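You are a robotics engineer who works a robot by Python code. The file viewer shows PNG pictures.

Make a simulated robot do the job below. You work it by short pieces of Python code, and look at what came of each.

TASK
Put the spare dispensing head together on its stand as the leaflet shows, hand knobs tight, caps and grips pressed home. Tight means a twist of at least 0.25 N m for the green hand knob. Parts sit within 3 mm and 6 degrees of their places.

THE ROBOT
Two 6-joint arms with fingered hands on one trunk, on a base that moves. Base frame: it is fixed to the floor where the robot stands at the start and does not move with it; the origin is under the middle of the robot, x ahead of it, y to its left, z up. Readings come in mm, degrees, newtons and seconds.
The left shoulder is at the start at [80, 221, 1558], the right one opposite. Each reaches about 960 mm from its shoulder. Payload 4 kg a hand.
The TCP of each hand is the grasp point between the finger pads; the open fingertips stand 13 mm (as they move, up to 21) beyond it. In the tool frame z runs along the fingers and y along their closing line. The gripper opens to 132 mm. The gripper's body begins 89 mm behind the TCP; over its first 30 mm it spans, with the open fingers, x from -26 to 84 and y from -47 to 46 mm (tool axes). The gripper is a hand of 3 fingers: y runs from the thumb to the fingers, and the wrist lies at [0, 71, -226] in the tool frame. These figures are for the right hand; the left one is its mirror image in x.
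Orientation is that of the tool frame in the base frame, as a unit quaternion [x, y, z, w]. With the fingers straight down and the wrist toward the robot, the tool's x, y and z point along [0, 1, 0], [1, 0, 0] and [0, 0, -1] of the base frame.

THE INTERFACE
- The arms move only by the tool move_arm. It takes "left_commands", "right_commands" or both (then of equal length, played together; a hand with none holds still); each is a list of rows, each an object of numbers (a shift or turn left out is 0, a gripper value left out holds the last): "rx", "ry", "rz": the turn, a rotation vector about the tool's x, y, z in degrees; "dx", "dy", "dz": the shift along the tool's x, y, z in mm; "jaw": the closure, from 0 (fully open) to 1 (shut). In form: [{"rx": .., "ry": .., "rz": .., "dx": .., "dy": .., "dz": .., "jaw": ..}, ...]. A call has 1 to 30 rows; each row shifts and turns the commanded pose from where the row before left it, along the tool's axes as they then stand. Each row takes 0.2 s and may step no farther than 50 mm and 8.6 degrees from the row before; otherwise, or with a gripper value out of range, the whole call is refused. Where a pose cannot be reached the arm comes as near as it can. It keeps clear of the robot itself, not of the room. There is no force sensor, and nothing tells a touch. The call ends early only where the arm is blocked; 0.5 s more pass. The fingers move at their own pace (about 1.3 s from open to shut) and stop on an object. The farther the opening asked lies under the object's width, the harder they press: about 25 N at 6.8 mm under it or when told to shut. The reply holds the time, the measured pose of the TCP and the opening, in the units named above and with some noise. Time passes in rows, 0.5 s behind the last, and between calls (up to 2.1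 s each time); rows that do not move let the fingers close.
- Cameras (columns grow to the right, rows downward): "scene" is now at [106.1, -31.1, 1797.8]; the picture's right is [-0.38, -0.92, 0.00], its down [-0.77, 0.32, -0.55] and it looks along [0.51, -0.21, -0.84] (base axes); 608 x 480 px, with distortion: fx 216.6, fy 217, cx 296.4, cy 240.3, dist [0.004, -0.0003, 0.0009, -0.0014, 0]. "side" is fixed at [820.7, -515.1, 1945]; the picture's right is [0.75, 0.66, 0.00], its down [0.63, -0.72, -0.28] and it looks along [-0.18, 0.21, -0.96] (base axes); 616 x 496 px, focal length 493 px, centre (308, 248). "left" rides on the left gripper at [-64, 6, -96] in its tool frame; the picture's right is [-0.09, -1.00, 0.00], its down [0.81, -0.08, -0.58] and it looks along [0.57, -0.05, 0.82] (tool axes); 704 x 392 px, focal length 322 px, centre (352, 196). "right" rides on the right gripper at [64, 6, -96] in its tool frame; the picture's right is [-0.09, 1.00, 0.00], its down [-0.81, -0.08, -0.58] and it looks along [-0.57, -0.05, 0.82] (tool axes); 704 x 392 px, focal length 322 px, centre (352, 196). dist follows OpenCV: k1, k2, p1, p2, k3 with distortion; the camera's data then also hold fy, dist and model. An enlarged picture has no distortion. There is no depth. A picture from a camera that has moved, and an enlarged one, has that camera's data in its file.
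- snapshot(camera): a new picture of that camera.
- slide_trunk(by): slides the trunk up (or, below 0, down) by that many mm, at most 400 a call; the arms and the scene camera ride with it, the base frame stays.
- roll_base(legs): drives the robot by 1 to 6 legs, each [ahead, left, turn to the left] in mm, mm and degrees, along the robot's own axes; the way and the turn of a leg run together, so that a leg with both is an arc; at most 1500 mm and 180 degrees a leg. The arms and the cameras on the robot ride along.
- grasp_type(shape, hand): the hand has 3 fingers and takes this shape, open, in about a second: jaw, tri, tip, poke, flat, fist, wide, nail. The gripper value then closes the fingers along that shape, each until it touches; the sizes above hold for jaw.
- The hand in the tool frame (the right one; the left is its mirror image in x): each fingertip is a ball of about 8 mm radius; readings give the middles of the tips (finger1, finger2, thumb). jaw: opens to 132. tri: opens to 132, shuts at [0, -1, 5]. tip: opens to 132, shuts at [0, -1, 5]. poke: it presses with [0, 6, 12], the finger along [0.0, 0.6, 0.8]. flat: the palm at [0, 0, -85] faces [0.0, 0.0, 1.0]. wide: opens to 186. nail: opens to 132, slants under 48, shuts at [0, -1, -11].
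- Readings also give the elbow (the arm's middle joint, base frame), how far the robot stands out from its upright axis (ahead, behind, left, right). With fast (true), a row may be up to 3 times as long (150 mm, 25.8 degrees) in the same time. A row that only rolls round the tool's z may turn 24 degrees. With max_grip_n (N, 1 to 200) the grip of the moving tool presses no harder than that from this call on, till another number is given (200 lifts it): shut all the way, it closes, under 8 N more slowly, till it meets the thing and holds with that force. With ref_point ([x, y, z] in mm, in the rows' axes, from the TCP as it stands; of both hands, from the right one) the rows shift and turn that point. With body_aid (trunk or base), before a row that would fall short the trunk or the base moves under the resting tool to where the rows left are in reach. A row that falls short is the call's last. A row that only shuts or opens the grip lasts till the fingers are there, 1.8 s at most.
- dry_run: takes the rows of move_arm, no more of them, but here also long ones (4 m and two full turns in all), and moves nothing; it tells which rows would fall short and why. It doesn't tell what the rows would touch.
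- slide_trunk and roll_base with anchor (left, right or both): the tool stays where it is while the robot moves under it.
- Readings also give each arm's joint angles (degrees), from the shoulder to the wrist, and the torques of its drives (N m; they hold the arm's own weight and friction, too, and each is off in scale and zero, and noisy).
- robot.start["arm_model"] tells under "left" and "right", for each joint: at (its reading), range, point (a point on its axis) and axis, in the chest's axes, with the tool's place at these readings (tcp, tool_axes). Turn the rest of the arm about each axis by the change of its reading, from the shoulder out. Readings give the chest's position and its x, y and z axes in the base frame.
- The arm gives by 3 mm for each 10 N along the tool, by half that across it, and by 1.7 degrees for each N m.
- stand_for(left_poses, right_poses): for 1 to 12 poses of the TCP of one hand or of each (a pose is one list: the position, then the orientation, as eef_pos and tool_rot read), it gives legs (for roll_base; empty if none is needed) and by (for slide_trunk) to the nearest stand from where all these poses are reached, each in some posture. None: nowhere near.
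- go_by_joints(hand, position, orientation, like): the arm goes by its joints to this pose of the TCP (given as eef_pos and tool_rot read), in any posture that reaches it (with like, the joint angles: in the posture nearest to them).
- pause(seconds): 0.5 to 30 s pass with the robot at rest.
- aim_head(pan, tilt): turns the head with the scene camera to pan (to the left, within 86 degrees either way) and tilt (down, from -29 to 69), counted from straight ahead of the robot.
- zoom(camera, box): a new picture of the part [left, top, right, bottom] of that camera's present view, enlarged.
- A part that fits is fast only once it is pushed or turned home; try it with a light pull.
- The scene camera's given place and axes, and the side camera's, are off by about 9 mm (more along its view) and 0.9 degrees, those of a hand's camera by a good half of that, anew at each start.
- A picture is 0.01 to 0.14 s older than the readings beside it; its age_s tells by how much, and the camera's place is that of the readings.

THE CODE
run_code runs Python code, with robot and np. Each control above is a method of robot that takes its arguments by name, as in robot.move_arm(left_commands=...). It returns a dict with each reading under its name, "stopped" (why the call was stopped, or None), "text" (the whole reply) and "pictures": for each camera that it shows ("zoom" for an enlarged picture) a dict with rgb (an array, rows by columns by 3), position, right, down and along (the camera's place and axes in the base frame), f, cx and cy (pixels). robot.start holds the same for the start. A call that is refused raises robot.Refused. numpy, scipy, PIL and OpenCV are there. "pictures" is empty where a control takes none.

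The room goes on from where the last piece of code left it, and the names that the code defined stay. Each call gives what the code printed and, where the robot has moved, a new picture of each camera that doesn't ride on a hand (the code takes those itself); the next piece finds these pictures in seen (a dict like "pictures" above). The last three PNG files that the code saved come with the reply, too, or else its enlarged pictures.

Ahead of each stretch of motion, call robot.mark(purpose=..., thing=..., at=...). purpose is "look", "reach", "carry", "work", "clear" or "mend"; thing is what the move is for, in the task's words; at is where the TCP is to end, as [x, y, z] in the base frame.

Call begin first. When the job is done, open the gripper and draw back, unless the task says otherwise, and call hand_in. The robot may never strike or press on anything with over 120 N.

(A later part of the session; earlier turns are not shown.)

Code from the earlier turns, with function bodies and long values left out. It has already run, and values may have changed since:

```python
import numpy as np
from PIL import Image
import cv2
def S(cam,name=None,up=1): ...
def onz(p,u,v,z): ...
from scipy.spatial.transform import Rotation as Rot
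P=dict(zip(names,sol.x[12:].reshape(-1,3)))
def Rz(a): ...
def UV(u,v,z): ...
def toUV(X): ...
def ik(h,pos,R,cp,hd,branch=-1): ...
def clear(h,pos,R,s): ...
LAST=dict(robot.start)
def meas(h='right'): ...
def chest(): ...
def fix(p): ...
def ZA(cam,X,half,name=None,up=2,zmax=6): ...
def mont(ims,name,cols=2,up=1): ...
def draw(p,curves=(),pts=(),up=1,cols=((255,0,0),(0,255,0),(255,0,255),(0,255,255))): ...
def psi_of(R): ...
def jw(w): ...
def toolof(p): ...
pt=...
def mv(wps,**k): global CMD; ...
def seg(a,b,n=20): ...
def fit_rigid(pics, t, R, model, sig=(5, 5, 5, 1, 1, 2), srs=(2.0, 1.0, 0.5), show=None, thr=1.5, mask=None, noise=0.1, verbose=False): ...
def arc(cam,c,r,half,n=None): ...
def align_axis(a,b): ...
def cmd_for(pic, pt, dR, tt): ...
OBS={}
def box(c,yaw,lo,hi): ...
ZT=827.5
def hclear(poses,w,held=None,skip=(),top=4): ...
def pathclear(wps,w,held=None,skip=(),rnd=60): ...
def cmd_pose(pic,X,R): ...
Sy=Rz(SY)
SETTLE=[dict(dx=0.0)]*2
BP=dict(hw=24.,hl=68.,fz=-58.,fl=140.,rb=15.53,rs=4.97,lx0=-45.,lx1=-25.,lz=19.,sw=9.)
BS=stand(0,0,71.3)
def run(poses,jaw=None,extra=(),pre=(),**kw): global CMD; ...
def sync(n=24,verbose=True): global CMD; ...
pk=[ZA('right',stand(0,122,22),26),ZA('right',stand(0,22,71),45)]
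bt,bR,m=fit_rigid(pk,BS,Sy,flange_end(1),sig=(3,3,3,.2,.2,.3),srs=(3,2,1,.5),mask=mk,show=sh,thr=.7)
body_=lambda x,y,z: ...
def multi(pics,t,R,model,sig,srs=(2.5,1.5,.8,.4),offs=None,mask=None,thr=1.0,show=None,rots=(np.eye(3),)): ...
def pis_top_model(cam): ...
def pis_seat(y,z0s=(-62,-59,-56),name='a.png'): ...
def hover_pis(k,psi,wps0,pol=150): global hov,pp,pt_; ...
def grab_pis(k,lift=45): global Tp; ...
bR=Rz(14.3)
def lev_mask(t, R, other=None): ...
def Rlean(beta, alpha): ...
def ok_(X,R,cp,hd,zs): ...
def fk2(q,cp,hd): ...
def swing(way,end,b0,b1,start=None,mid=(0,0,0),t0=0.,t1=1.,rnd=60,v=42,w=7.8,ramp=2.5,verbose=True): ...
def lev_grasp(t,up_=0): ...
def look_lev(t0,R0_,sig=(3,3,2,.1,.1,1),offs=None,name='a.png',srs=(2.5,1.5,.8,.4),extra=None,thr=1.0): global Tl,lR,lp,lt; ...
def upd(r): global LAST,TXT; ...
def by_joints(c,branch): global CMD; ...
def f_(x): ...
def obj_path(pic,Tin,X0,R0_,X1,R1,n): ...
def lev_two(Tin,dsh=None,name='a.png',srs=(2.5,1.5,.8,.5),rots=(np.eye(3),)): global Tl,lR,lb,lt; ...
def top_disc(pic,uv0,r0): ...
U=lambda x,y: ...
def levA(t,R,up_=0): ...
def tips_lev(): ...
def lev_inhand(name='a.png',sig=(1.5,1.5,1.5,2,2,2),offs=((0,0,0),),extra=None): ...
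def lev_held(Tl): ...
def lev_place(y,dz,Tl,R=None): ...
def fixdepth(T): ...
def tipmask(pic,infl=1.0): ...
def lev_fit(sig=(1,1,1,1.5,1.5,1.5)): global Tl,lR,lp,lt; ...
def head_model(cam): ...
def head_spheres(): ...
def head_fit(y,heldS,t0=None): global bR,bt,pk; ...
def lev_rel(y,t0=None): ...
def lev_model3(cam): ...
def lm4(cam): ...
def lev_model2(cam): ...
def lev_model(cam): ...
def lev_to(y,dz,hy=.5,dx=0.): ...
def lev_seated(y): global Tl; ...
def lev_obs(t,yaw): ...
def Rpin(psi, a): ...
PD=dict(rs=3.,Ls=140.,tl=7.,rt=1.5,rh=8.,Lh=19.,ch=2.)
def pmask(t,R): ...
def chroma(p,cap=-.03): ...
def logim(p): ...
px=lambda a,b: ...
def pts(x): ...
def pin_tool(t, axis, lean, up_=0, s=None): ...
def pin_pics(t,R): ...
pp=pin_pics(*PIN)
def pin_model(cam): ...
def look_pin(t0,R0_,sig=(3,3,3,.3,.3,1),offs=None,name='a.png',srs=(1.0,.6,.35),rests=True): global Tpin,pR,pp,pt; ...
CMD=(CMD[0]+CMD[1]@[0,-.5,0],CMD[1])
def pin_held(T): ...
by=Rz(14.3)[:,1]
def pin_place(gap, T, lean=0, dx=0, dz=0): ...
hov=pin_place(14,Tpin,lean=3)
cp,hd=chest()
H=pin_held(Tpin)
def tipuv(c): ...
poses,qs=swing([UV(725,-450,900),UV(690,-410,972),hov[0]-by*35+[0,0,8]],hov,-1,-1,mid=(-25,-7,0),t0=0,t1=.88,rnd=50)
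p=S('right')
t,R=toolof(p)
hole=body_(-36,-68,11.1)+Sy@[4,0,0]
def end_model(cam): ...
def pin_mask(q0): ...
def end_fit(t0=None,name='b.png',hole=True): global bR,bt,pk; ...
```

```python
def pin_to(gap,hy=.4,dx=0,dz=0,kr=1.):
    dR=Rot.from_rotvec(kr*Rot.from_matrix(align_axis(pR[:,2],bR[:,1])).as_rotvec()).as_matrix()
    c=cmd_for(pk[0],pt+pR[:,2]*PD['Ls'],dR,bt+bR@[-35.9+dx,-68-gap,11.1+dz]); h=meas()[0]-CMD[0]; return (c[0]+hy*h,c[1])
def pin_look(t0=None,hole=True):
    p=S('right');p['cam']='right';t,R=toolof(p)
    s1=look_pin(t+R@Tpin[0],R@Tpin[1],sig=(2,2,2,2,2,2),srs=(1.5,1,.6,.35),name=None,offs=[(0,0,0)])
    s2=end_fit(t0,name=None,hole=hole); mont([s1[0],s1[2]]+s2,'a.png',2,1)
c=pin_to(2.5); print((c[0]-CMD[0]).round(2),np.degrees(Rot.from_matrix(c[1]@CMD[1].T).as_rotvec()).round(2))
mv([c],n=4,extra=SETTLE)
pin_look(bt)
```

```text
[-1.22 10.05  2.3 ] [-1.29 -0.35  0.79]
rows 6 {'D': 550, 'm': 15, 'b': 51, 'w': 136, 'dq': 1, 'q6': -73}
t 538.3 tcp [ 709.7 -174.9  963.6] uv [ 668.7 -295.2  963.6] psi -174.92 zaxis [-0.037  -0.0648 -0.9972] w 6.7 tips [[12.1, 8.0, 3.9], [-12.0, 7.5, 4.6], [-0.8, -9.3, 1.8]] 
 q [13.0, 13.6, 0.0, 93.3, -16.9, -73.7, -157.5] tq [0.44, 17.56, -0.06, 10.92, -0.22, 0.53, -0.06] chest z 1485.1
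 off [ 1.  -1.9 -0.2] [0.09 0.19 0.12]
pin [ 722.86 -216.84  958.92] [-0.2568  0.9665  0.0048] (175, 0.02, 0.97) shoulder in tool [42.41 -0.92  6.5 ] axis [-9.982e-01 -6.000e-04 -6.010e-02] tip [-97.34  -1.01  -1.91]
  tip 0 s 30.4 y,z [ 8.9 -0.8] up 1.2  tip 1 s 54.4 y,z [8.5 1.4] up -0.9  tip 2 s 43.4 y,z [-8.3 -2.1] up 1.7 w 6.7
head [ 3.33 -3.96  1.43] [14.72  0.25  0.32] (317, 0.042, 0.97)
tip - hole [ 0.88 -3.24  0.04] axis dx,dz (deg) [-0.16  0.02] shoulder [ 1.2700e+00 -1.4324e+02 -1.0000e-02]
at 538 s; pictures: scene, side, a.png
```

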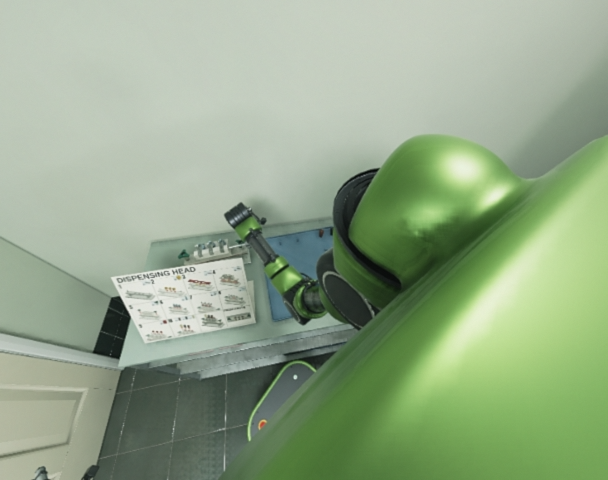

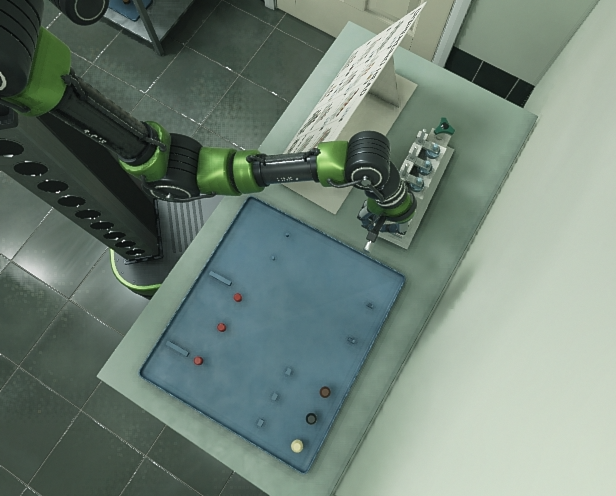

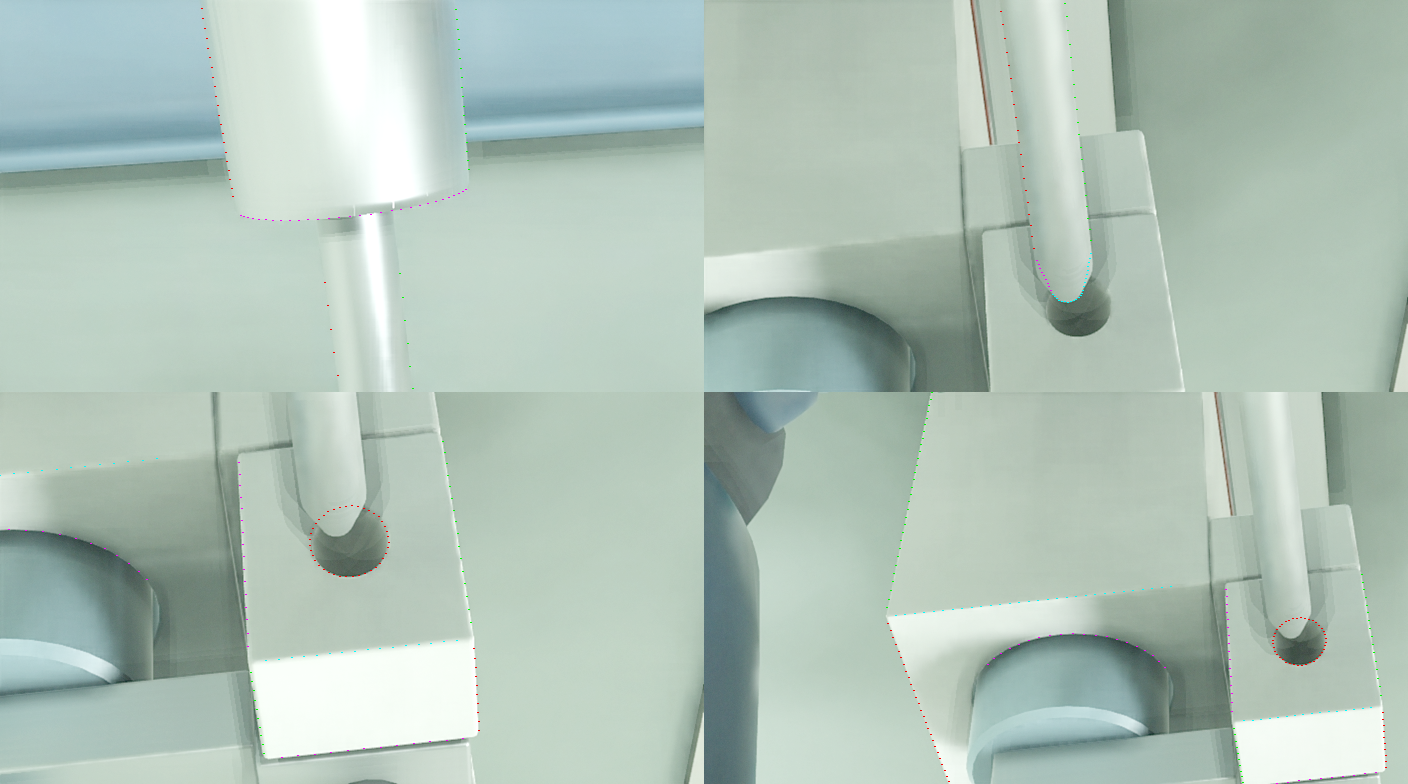

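```python
robot.mark(purpose='work',thing='steel pin',at=[float(x) for x in CMD[0]+by*76])
tq0=np.array(LAST['right_joint torques'])
bx=Rz(14.35)[:,0]; by=Rz(14.35)[:,1]
c0=CMD
run([(c0[0]-bx*.8+by*1.5,c0[1]),(c0[0]-bx*.8+by*5,c0[1]),(c0[0]-bx*.8+by*10,c0[1]),(c0[0]-bx*.8+by*14,c0[1])],extra=SETTLE)
pin_look(bt,hole=False)
```

```text
rows 6 {'D': 555, 'm': 15, 'b': 45, 'w': 137, 'dq': 1, 'q6': -74}
t 540.1 tcp [ 704.6 -158.5  965.2] uv [ 666.5 -278.2  965.2] psi -174.92 zaxis [-0.037  -0.0648 -0.9972] w 0.0 tips [[11.7, 2.8, 3.9], [-11.9, 2.6, 3.6], [0.3, -3.3, 1.7]] 
 q [11.3, 14.5, 0.0, 92.2, -17.9, -73.9, -155.8] tq [0.46, 17.9, -0.09, 10.53, -0.25, 0.42, -0.03] chest z 1485.1
 off [0.1 1.2 1.4] [0.09 0.19 0.12]
pin [ 718.14 -199.79  957.24] [-0.2557  0.9666  0.0167] (63, 0.073, 0.76) shoulder in tool [41.82 -0.89  7.68] axis [-0.9975 -0.0016 -0.0702] tip [-97.83  -1.12  -2.14]
  tip 0 s 30.3 y,z [ 3.7 -1.7] up 1.8  tip 1 s 53.9 y,z [ 3.6 -0.3] up 0.5  tip 2 s 41.8 y,z [-2.3 -3. ] up 2.9 w 0.0
head [ 4.02 -2.15  1.04] [14.77  0.43  0.43] (240, 0.038, 0.97)
tip - hole [ 0.02 12.7   0.45] axis dx,dz (deg) [-0.05  0.53] shoulder [   0.15 -127.29   -0.84]
at 540 s; pictures: scene, side, a.png
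```

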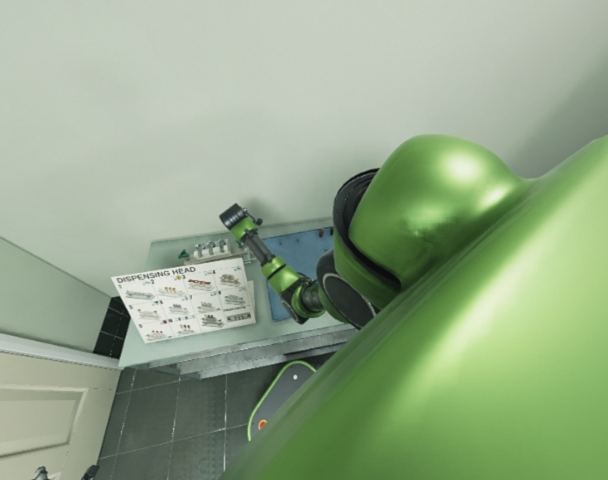

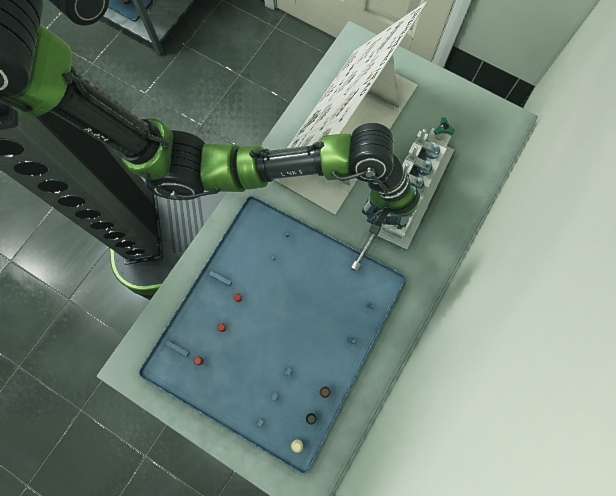

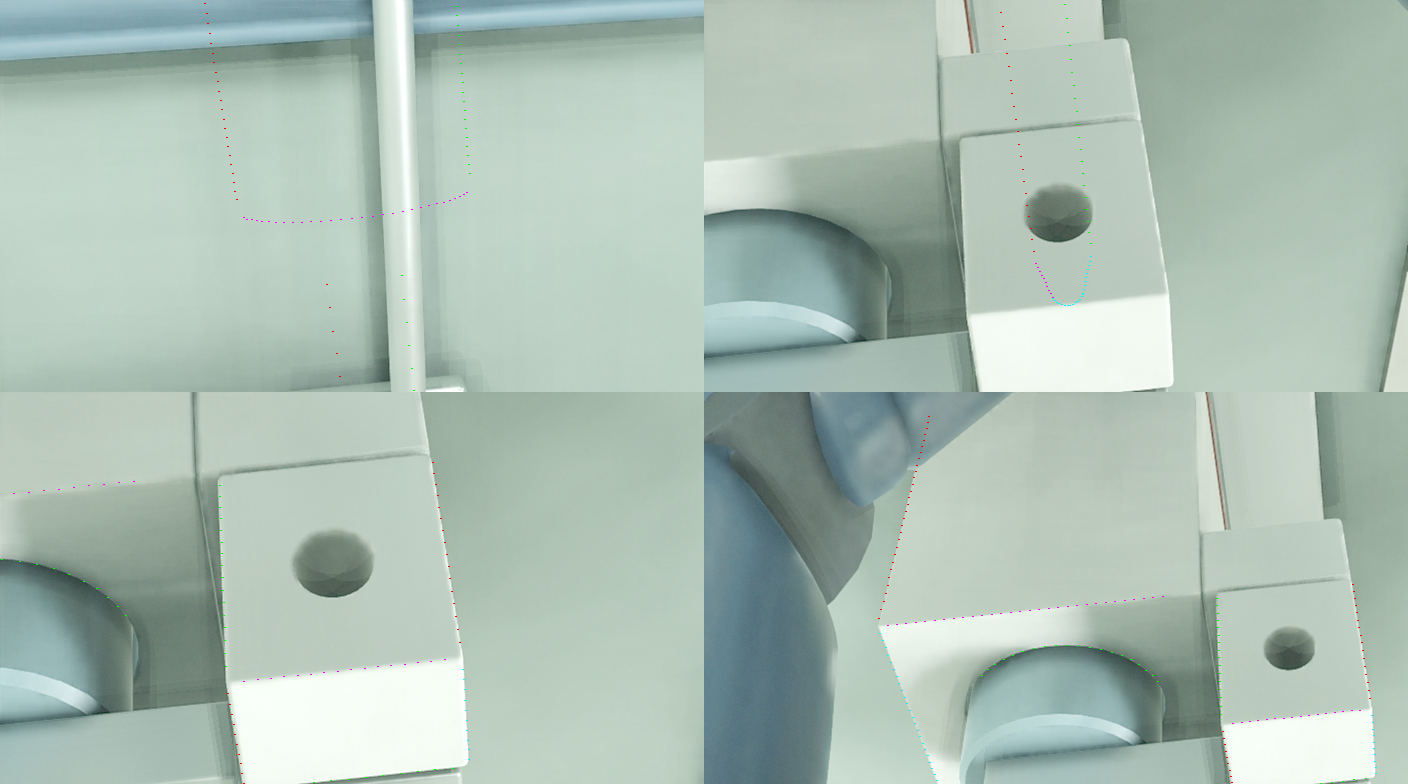

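```python
print(TXT[:1500])
a=ZA('side',[735,-270,840],70); b=ZA('scene',[725,-250,840],90); p=S('right'); c_=ZA('right',[715,-195,835],45)
mont([a,b,p,c_],'a.png',2,1)
```

```text
time: 540.1
left_eef_pos: [-2.8, 201.3, 927.7]
left_tool_rot: [0.186, 0.905, 0.375, 0.077]
left_width: 131.7
left_shape: jaw
left_fingertips: [[-11.8, 73.2, 4.5], [11.4, 73.5, 4.8], [0.8, -74.8, 4.2]]
left_joint angles: [35.7, -12.9, 0.0, 113.6, 1.9, -95.8, -20.4]
left_joint torques: [1.33, 8.96, 0.83, 9.08, 0.17, 0.41, -0.03]
left_elbow: [-61.9, -243.0, 1110.8]
right_eef_pos: [704.6, -158.5, 965.2]
right_tool_rot: [0.793, -0.607, 0.005, 0.037]
right_width: 0.0
right_shape: tri
right_fingertips: [[11.7, 2.8, 3.9], [-11.9, 2.6, 3.6], [0.3, -3.3, 1.7]]
right_joint angles: [11.3, 14.5, 0.0, 92.2, -17.9, -73.9, -155.8]
right_joint torques: [0.46, 17.9, -0.09, 10.53, -0.25, 0.42, -0.03]
right_elbow: [387.5, -384.8, 1131.5]
right joints allow a turn about the tool's z of: [80.0, -10.0]
trunk travel left (down, up): [-739.0, 101.0]
robot x, y, heading: [59.0, -393.4, 51.4]
stands out: [639.0, 290.0, 458.0, 429.0]
chest position: [65.9, -393.4, 1485.1]
chest axes: [[0.6191, 0.7853, -0.0018], [-0.7853, 0.6191, 0.0001], [0.0012, 0.0014, 1.0]]
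head pan, tilt: [-52.1, 54.9]
at 540 s; pictures: a.png
```

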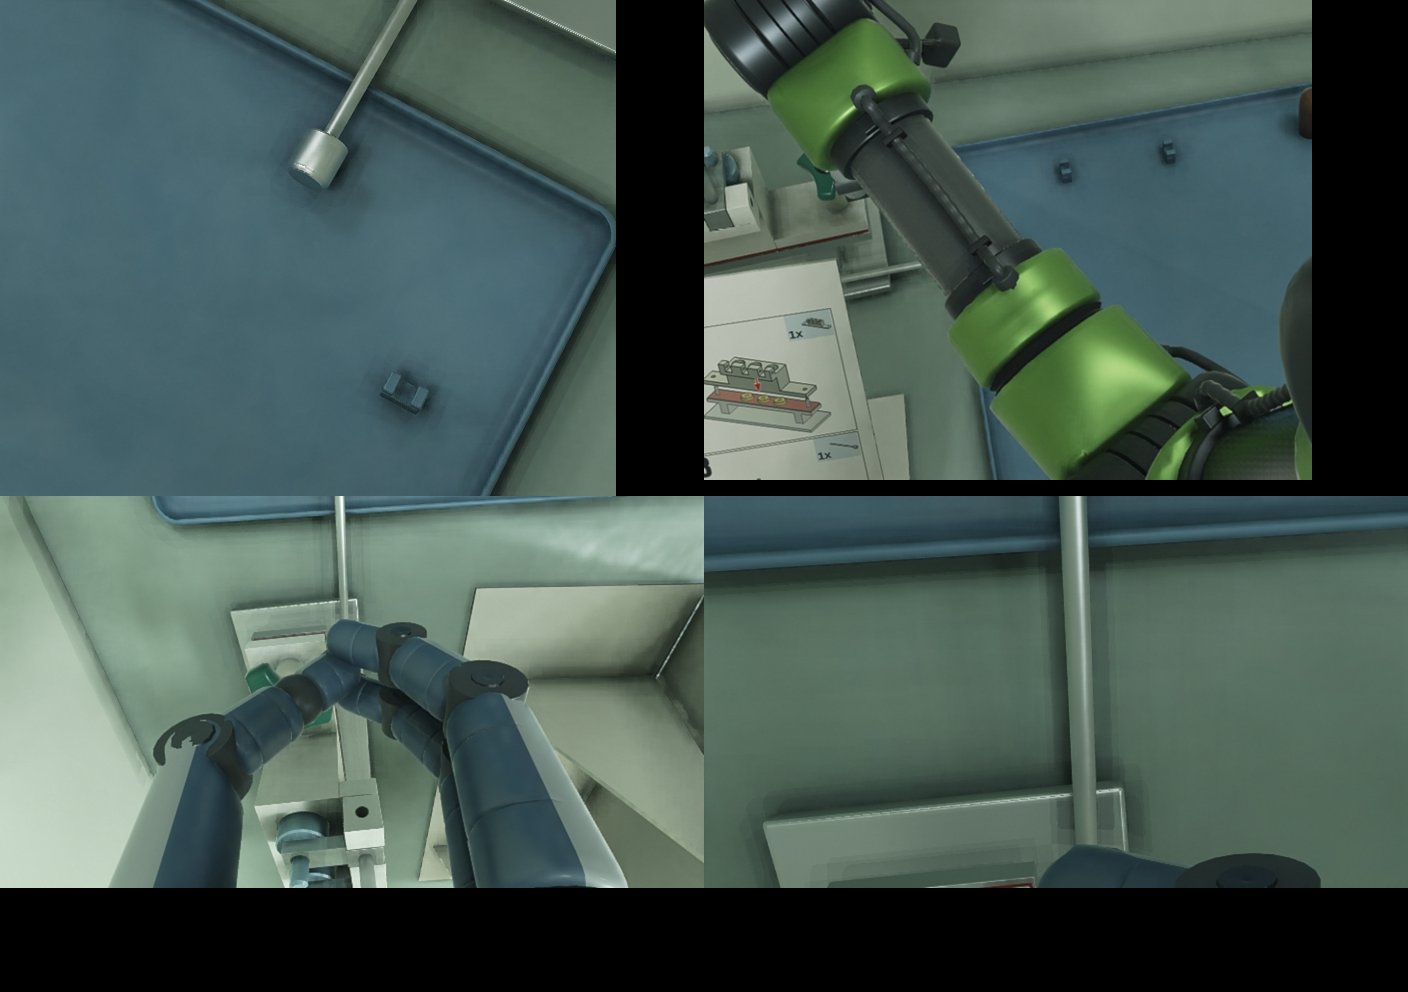

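```python
a=ZA('side',[725,-235,840],75); 
pa=ZA('right',[735,-250,835],60); pb=ZA('right',[715,-185,835],35)
Image.fromarray(cv2.resize(logim(a)['rgb'],None,fx=2,fy=2,interpolation=cv2.INTER_CUBIC)).save('a.png')
mont([logim(pa),logim(pb)],'b.png',1,1.5)
print(OBS['tray'],OBS['stand'],OBS['bar'],ZT)
```

```text
[('b', array([ 665., -458.,    0.]), array([[ 0.97591676, -0.21814324,  0.        ],
       [ 0.21814324,  0.97591676,  0.        ],
       [ 0.        ,  0.        ,  1.        ]]), array([-210., -240.,    0.]), array([210. , 240. , 827.5]))] [('b', array([ 6.98399747e+02, -6.88924975e-01,  8.75837708e+02]), array([[ 0.9694854 , -0.24514907,  0.        ],
       [ 0.24514907,  0.9694854 ,  0.        ],
       [ 0.        ,  0.        ,  1.        ]]), array([ -24., -140.,  -60.]), array([ 24., 140.,   0.])), ('c', array([668.49156004, 117.58829338]), 4, 870, 906), ('c', array([ 728.307933  , -118.96614333]), 4, 870, 906)] [('b', array([ 503.12638087, -457.38784298,    0.        ]), array([[ 0.97591676, -0.21814324,  0.        ],
       [ 0.21814324,  0.97591676,  0.        ],
       [ 0.        ,  0.        ,  1.        ]]), array([-31. ,  -5. , 827.5]), array([ 31.,   5., 838.]))] 827.5
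at 540 s; pictures: a.png, b.png
```

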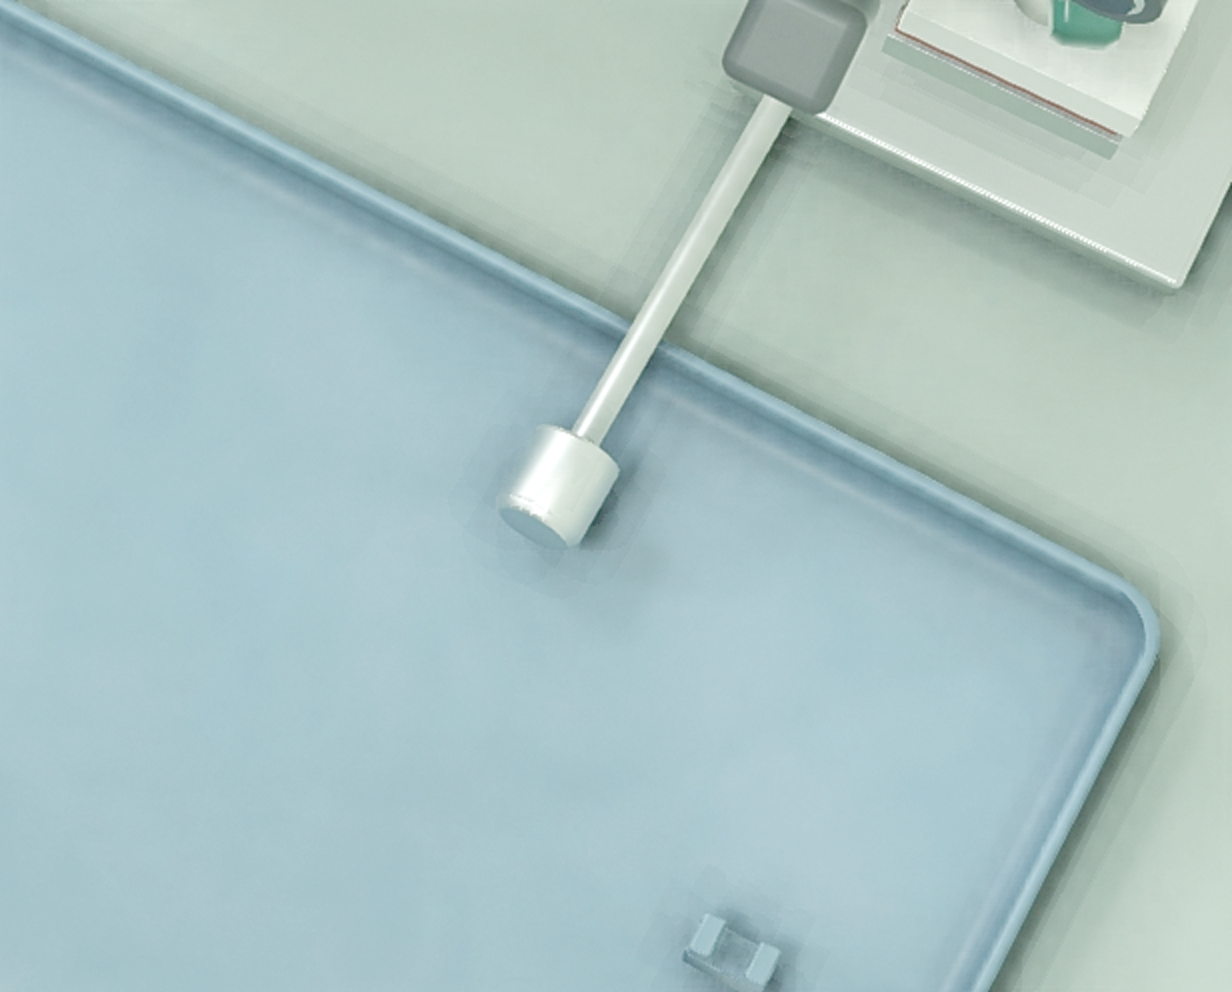

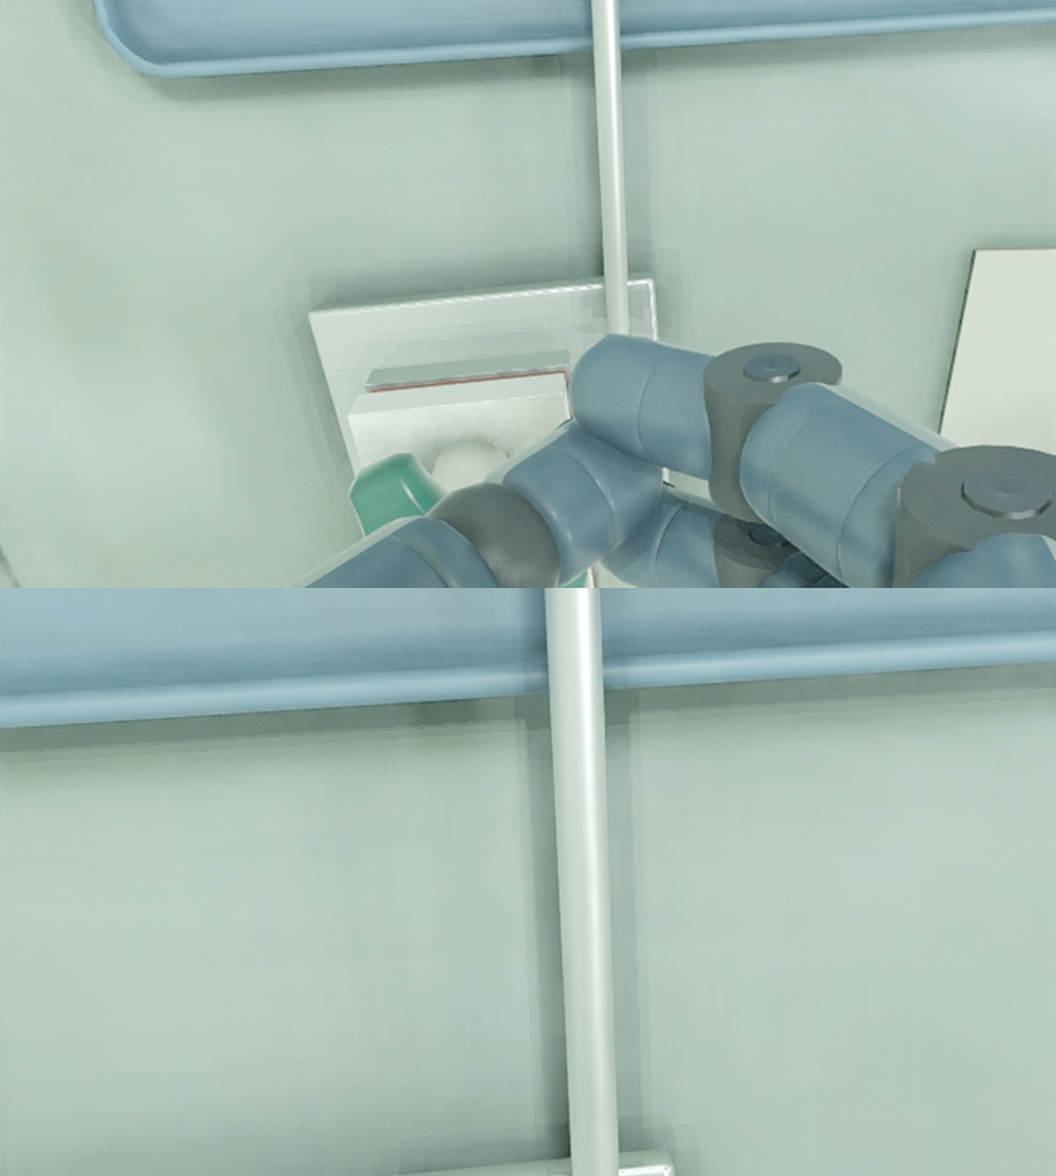

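```python
qa=fix(a)
for z0,z1 in((838,838),(845,836)):
    s0=onz(qa,586/2,452/2,z0); s1=onz(qa,776/2,103/2,z1); print(s0.round(1),s1.round(1),toUV(s0).round(1),toUV(s1).round(1))
qb=fix(pb)
for z in(830,835,840,845): print(z,toUV(onz(qb,574/1.5,2,z)).round(1),toUV(onz(qb,594/1.5,(1160-588)/1.5,z)).round(1))
# rim and plate
for z in(832,836,840): print('rim',z,toUV(onz(qa,600/2,312/2,z)).round(1),toUV(onz(qb,500/1.5,(682-588)/1.5,z)).round(1))
for z in(826,830,834): print('plate',z,toUV(onz(qa,1176/2,287/2,z)).round(1),toUV(onz(fix(pa),310/1.5,313/1.5,z)).round(1),toUV(onz(fix(pa),653/1.5,280/1.5,z)).round(1))
print({k:toUV(P[k]).round(1) for k in('tray1','tray2','tray3','tray4','tabFL','tabFR','bBL','bBR')})
def pin_frame(ax):
    ax=ax/np.linalg.norm(ax); x=np.array([0,0,1.])-ax*ax[2]; x/=np.linalg.norm(x); return np.stack([x,np.cross(ax,x),ax],1)
def pin_model_s(cam): return pin_model(cam)+[arc(cam,(0,0,-PD['Lh']),PD['rh']-PD['ch'],-80,20),arc(cam,(0,0,-PD['Lh']+PD['ch']),PD['rh'],-60,20)]
sh=[]; best=None
def mk_(q,X): return ((X-s0)@(s1-s0)/np.linalg.norm(s1-s0))<88
aa=[logim(ZA('side',s0+(s1-s0)*.2,30))]
for z0,z1 in((838,838),(845,836),(841,837)):
    s0=onz(qa,586/2,452/2,z0); s1=onz(qa,776/2,103/2,z1)
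    t,R,m=fit_rigid(aa,s0,pin_frame(s1-s0),pin_model_s,sig=(3,3,3,4,4,4),srs=(1.5,1,.6),thr=.7,mask=mk_,show=sh); print(toUV(t).round(1),R[:,2].round(3),m)
mont(sh,'a.png',2,1.2)
```

```text
[ 715.  -231.6  838. ] [ 698.1 -153.5  838. ] [ 664.1 -352.   838. ] [ 660.9 -272.1  838. ]
[ 715.6 -233.4  845. ] [ 697.9 -152.8  836. ] [ 664.4 -353.9  845. ] [ 660.8 -271.5  836. ]
830 [ 665.7 -334.6  830. ] [ 664.9 -270.2  830. ]
835 [ 665.8 -334.7  835. ] [ 665.  -271.7  835. ]
840 [ 665.9 -334.8  840. ] [ 665.2 -273.1  840. ]
845 [ 666.1 -334.9  845. ] [ 665.4 -274.6  845. ]
rim 832 [ 652.3 -324.8  832. ] [ 674.4 -325.8  832. ]
rim 836 [ 652.5 -325.9  836. ] [ 674.4 -326.   836. ]
rim 840 [ 652.7 -327.1  840. ] [ 674.4 -326.2  840. ]
plate 826 [ 745.2 -260.4  826. ] [ 749.8 -261.4  826. ] [ 654.4 -268.   826. ]
plate 830 [ 745.1 -261.8  830. ] [ 748.5 -262.7  830. ] [ 654.7 -269.2  830. ]
plate 834 [ 745.  -263.2  834. ] [ 747.3 -264.   834. ] [ 655.  -270.4  834. ]
{'tray1': array([ 360.7, -340.3,  833.5]), 'tray2': array([ 769.3, -322. ,  832.8]), 'tray3': array([ 789.8, -792.9,  833.3]), 'tray4': array([ 380.8, -811.6,  833. ]), 'tabFL': array([305.4, 228.9, 823.3]), 'tabFR': array([ 305.2, -862.4,  824.5]), 'bBL': array([367.8, 147.5, 826.6]), 'bBR': array([ 365.3, -270.1,  826.4])}
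[ 662.8 -353.1  839.4] [-0.191  0.981 -0.018] (167, 0.034, 0.9)
[ 663. -354.  843.] [-0.192  0.981 -0.021] (169, 0.041, 0.89)
[ 662.8 -353.1  839.6] [-0.192  0.981 -0.025] (166, 0.037, 0.9)
at 540 s; pictures: a.png
```

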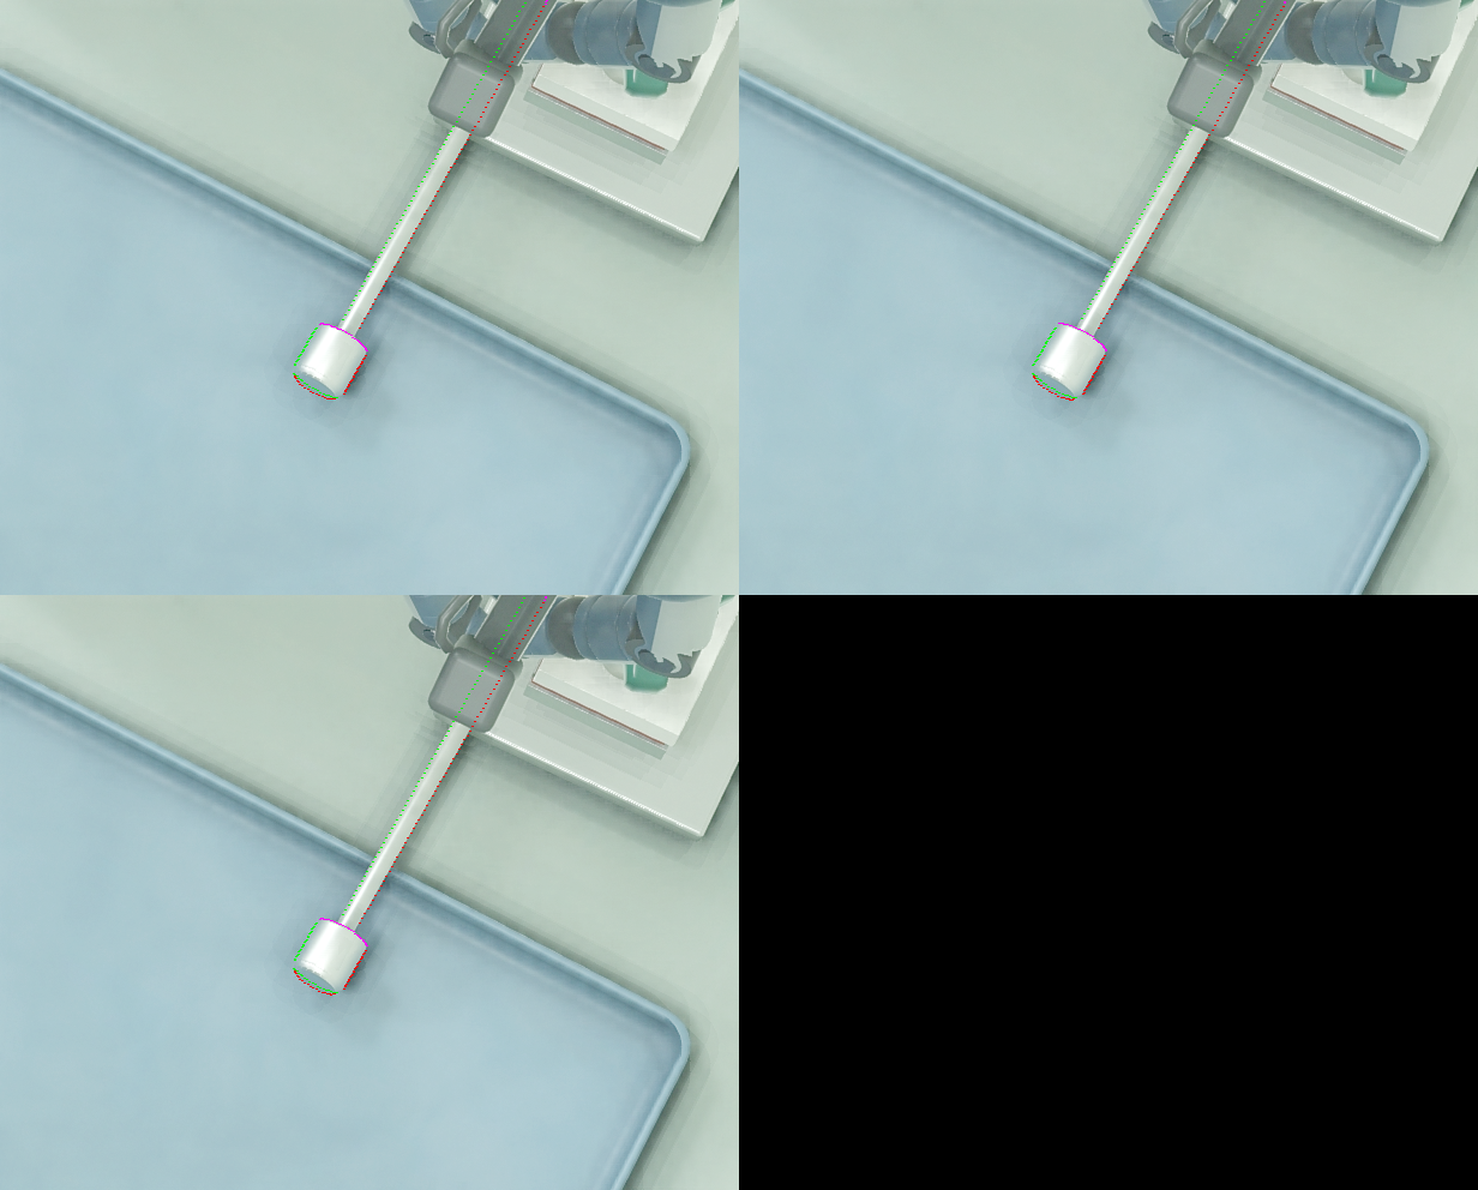

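```python
sync(40)
PF=(UV(665,-353.3,838),pin_frame(Rz(11.0)@np.array([0,1,-.015])))
rimc=UV(665,-326,0); OBS['rim']=[box(rimc,12.6,(-150,-3,820),(100,3,834))]
OBS['plate']=[box(BS*[1,1,0],14.3,(-46,-148,820),(46,148,831))]
OBS['pin']=[box(PF[0],11,(-3,0,-3),(3,140,3)),box(PF[0],11,(-9,-18,-9),(9,0,9))]
cp,hd=chest()
for ln in(0,5,10):
  for u_ in(0,20,60):
    c=pin_tool(PF[0],PF[1][:,2],ln,u_-1,s=50); s=ik('right',*c,cp,hd,-1); print(ln,u_,round(psi_of(c[1])),round(s['D']),s['q'].round(),np.round(clear('right',*c,s)),hclear([c],14,top=4))
hov=pin_tool(PF[0],PF[1][:,2],4,17,s=50)
wps=[(CMD[0]-by*22+[0,0,-20],hov[1]),hov]
print(pathclear(wps,16)); mv(wps,dry=True);
```

```text
sync n 40 rms 0.98 drift [ 0.02 -0.08  0.06] [ 0.01  0.11 -0.05] meas-cmd [0.09 1.24 1.33 0.08 0.08 0.18]
0 0 -179 612 [  13.   10.   76.  -23.  -52. -145.] [ 13. 140.] [('rim', 0.2), ('tray', 2.5), ('pin', 2.6), ('knobR', 11.0)]
0 20 -179 598 [  13.   10.   80.  -22.  -56. -146.] [ 11. 140.] [('pin', 10.0), ('rim', 14.7), ('knobR', 18.4), ('tray', 20.6)]
0 60 -179 572 [  13.   10.   87.  -20.  -62. -149.] [ 21. 140.] [('knobR', 20.4), ('body', 31.5), ('stand', 34.2), ('pin', 47.1)]
5 0 -179 622 [  15.   13.   73.  -19.  -56. -148.] [ 22. 137.] [('rim', 0.5), ('pin', 2.6), ('tray', 3.5), ('knobR', 6.8)]
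5 20 -179 608 [  15.   13.   77.  -18.  -59. -149.] [ 21. 137.] [('pin', 9.8), ('rim', 15.9), ('knobR', 18.1), ('tray', 21.8)]
5 60 -179 583 [  15.   13.   84.  -17.  -66. -151.] [ 30. 137.] [('knobR', 20.7), ('body', 31.7), ('stand', 34.8), ('pin', 47.0)]
10 0 -179 633 [  16.   17.   69.  -15.  -59. -151.] [ 28. 126.] [('rim', 1.0), ('pin', 2.5), ('tray', 4.5), ('knobR', 5.1)]
10 20 -179 621 [  16.   16.   73.  -15.  -63. -152.] [ 29. 126.] [('pin', 8.7), ('rim', 17.1), ('knobR', 17.5), ('tray', 23.1)]
10 60 -179 596 [  16.   16.   81.  -14.  -69. -153.] [ 38. 126.] [('knobR', 21.0), ('body', 31.9), ('stand', 35.3), ('pin', 45.7)]
[('pin', 9.1), ('rim', 13.9), ('knobR', 18.0), ('tray', 19.7)]
rows 5 {'D': 608, 'm': 17, 'b': 20, 'w': 136, 'dq': 7, 'q6': -73}
every row is in reach
at 540 s; pictures: scene, side
```

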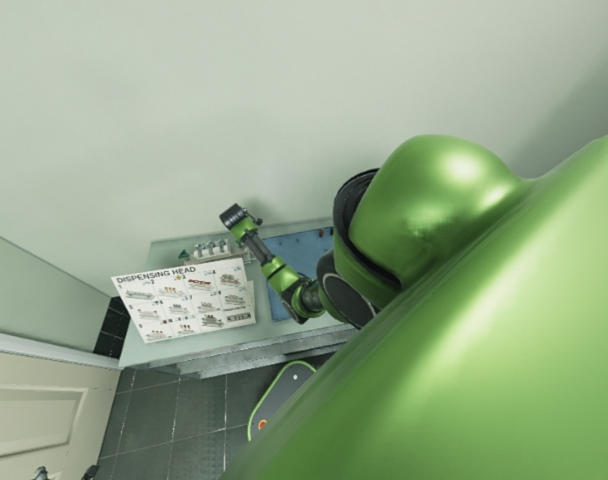

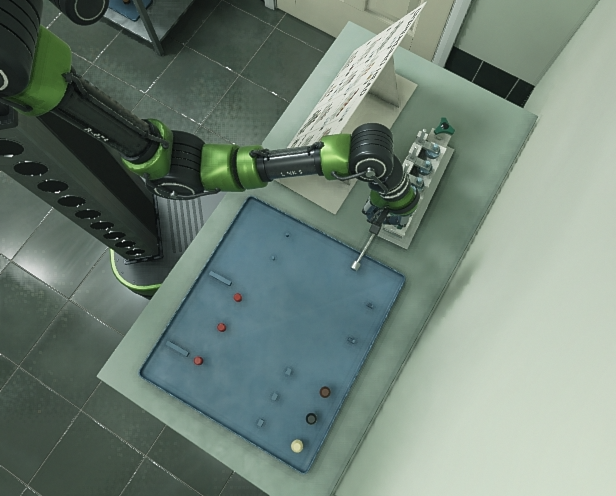

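```python
robot.mark(purpose='mend',thing='steel pin',at=[float(x) for x in pin_tool(PF[0],PF[1][:,2],4,-1,s=50)[0]])
mv(wps,v=28,jaw=lambda i,n:jw(17),extra=SETTLE)
sync(40)
def pin_pics(t,R): return [ZA('right',t+R@[0,0,s],h) for s,h in((0,15),(70,22),(125,20))]
sh=look_pin(*PF,sig=(3,3,3,2,2,2),srs=(2,1,.6,.35),offs=[PF[1][:,2]*a+PF[1][:,1]*b for a in(0,-3,3,-6) for b in(0,-2.5,2.5)])
```

```text
rows 9 {'D': 608, 'm': 17, 'b': 20, 'w': 136, 'dq': 4, 'q6': -73}
t 542.1 tcp [ 705.9 -181.3  857.9] uv [ 663.8 -300.9  857.9] psi -179.05 zaxis [-0.0669 -0.0277 -0.9974] w 18.9 tips [[12.0, 16.1, 5.8], [-11.8, 16.1, 5.2], [0.0, -16.5, 3.6]] 
 q [14.3, 12.4, 0.0, 77.4, -18.5, -58.4, -148.5] tq [0.5, 16.93, -0.03, 9.94, -0.32, 0.47, 0.04] chest z 1485.1
 off [-0.6  2.3 -0.7] [ 0.02  0.07 -0.01]
sync n 40 rms 0.98 drift [ 0.17 -0.06 -0.09] [-0.12 -0.03 -0.11] meas-cmd [-0.78  2.35 -0.58  0.13  0.1   0.09]
pin [ 719.05 -235.11  837.74] [-0.1908  0.9816  0.0023] (179, 0.018, 0.93) shoulder in tool [53.54 -0.49 19.76] axis [-0.9998  0.0021 -0.0196] tip [-86.43  -0.19  17.02]
  tip 0 s 41.8 y,z [ 16.5 -13.1] up 14.3  tip 1 s 65.6 y,z [ 16.4 -13.3] up 14.4  tip 2 s 53.8 y,z [-16.1 -15.1] up 13.9 w 18.9
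at 542 s; pictures: scene, side, a.png
```

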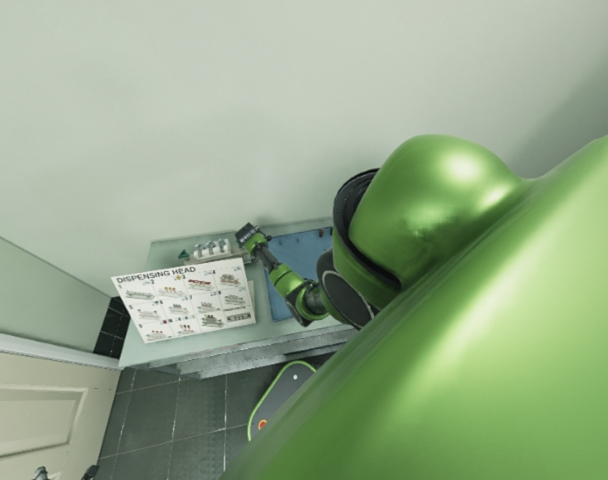

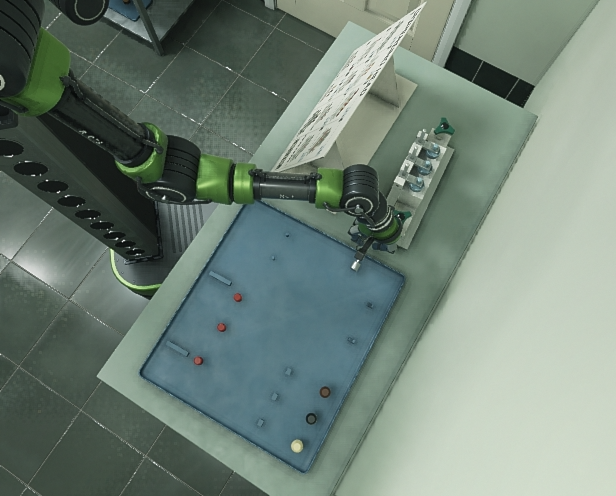

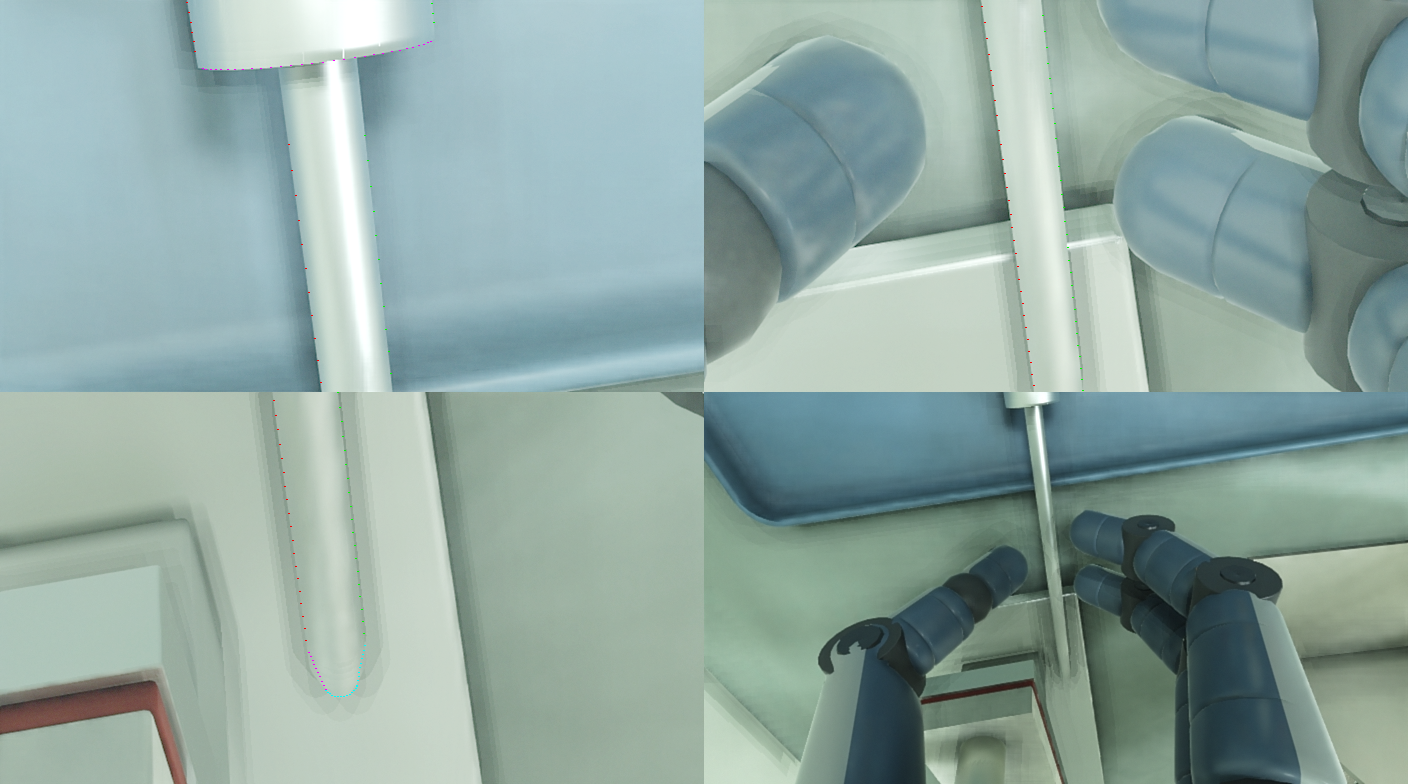

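```python
pr_=logim(ZA('right',pt+pR[:,2]*30,15)); q=fix(pr_)
cur=[pt+pR@np.stack([[-3.5]*30,np.linspace(-22,22,30),[s]*30],1).T.reshape(3,30) if False else pt+np.stack([[-3.5]*30,np.linspace(-22,22,30),[s]*30],1)@pR.T for s in(24,28,32)]
Image.fromarray(cv2.resize(np.asarray(draw(pr_,cur)),None,fx=1.8,fy=1.8)).save('a.png')
```

```text
at 542 s; pictures: a.png
```

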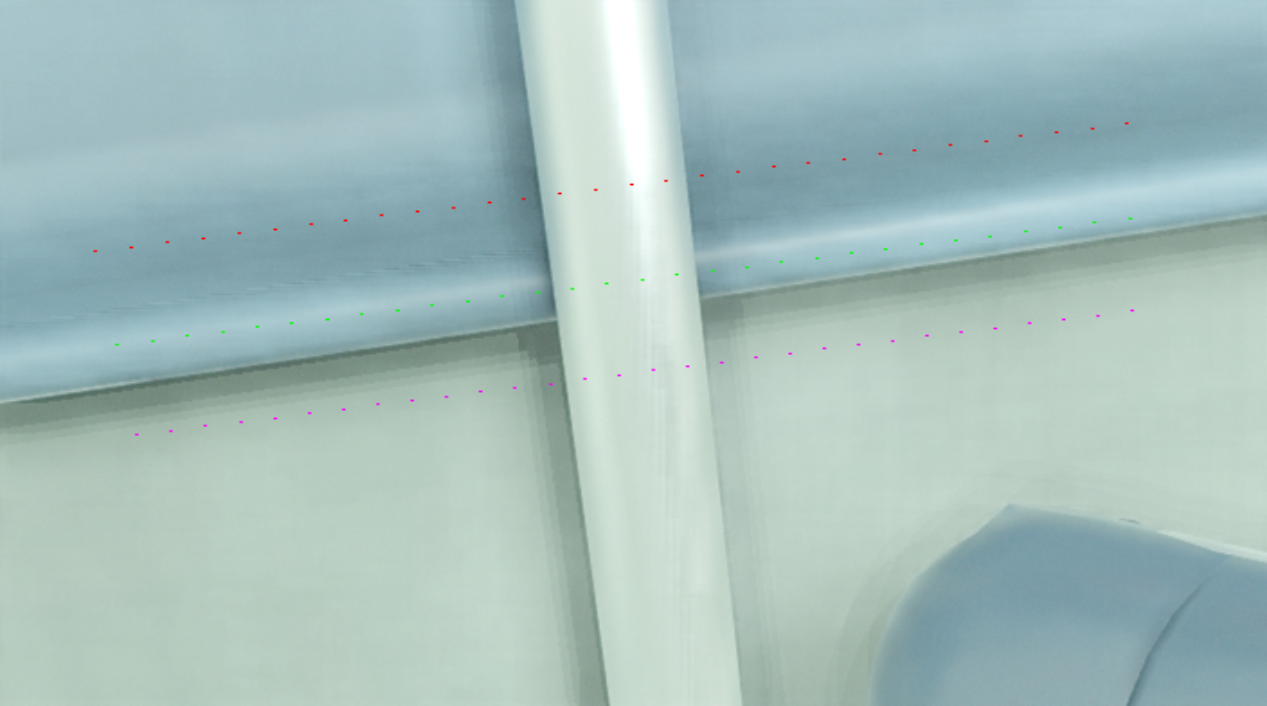

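```python
g=cmd_pose(pp[0],*pin_tool(pt,pR[:,2],4,-0.6,s=50.5)); h=meas()[0]-CMD[0]; g=(g[0]+.5*h,g[1]); print(g[0]-CMD[0])
mv([g],n=5,jaw=[jw(17),jw(17),jw(13),jw(13),jw(13)],extra=SETTLE)
sh=look_pin(pt,pR,sig=(2,2,2,1,1,1))
```

```text
[ -0.77084533  -2.34465668 -15.26711372]
rows 7 {'D': 615, 'm': 24, 'b': 20, 'w': 139, 'dq': 1, 'q6': -58}
t 543.6 tcp [ 705.7 -187.3  844.1] uv [ 662.6 -306.8  844.1] psi -179.02 zaxis [-0.0683 -0.0136 -0.9976] w 12.1 tips [[13.0, 13.7, 4.7], [-11.8, 13.8, 5.2], [-0.5, -15.0, 3.1]] 
 q [15.0, 11.9, 0.0, 75.7, -18.0, -55.7, -148.3] tq [0.26, 17.78, -0.06, 10.02, -0.25, 0.42, 0.0] chest z 1485.1
 off [-0.2 -1.3  0.9] [-0.19  0.09  0.02]
pin [ 718.7  -235.08  839.03] [-0.1915  0.9815  0.0033] (199, 0.015, 0.9) shoulder in tool [49.56 -0.9   4.42] axis [-1.      0.0013 -0.0055] tip [-90.44  -0.72   3.64]
  tip 0 s 36.6 y,z [14.5  0.5] up 0.5  tip 1 s 61.4 y,z [14.6  1.1] up -0.1  tip 2 s 50.0 y,z [-14.2  -1. ] up 0.1 w 12.1
at 544 s; pictures: scene, side, a.png
```

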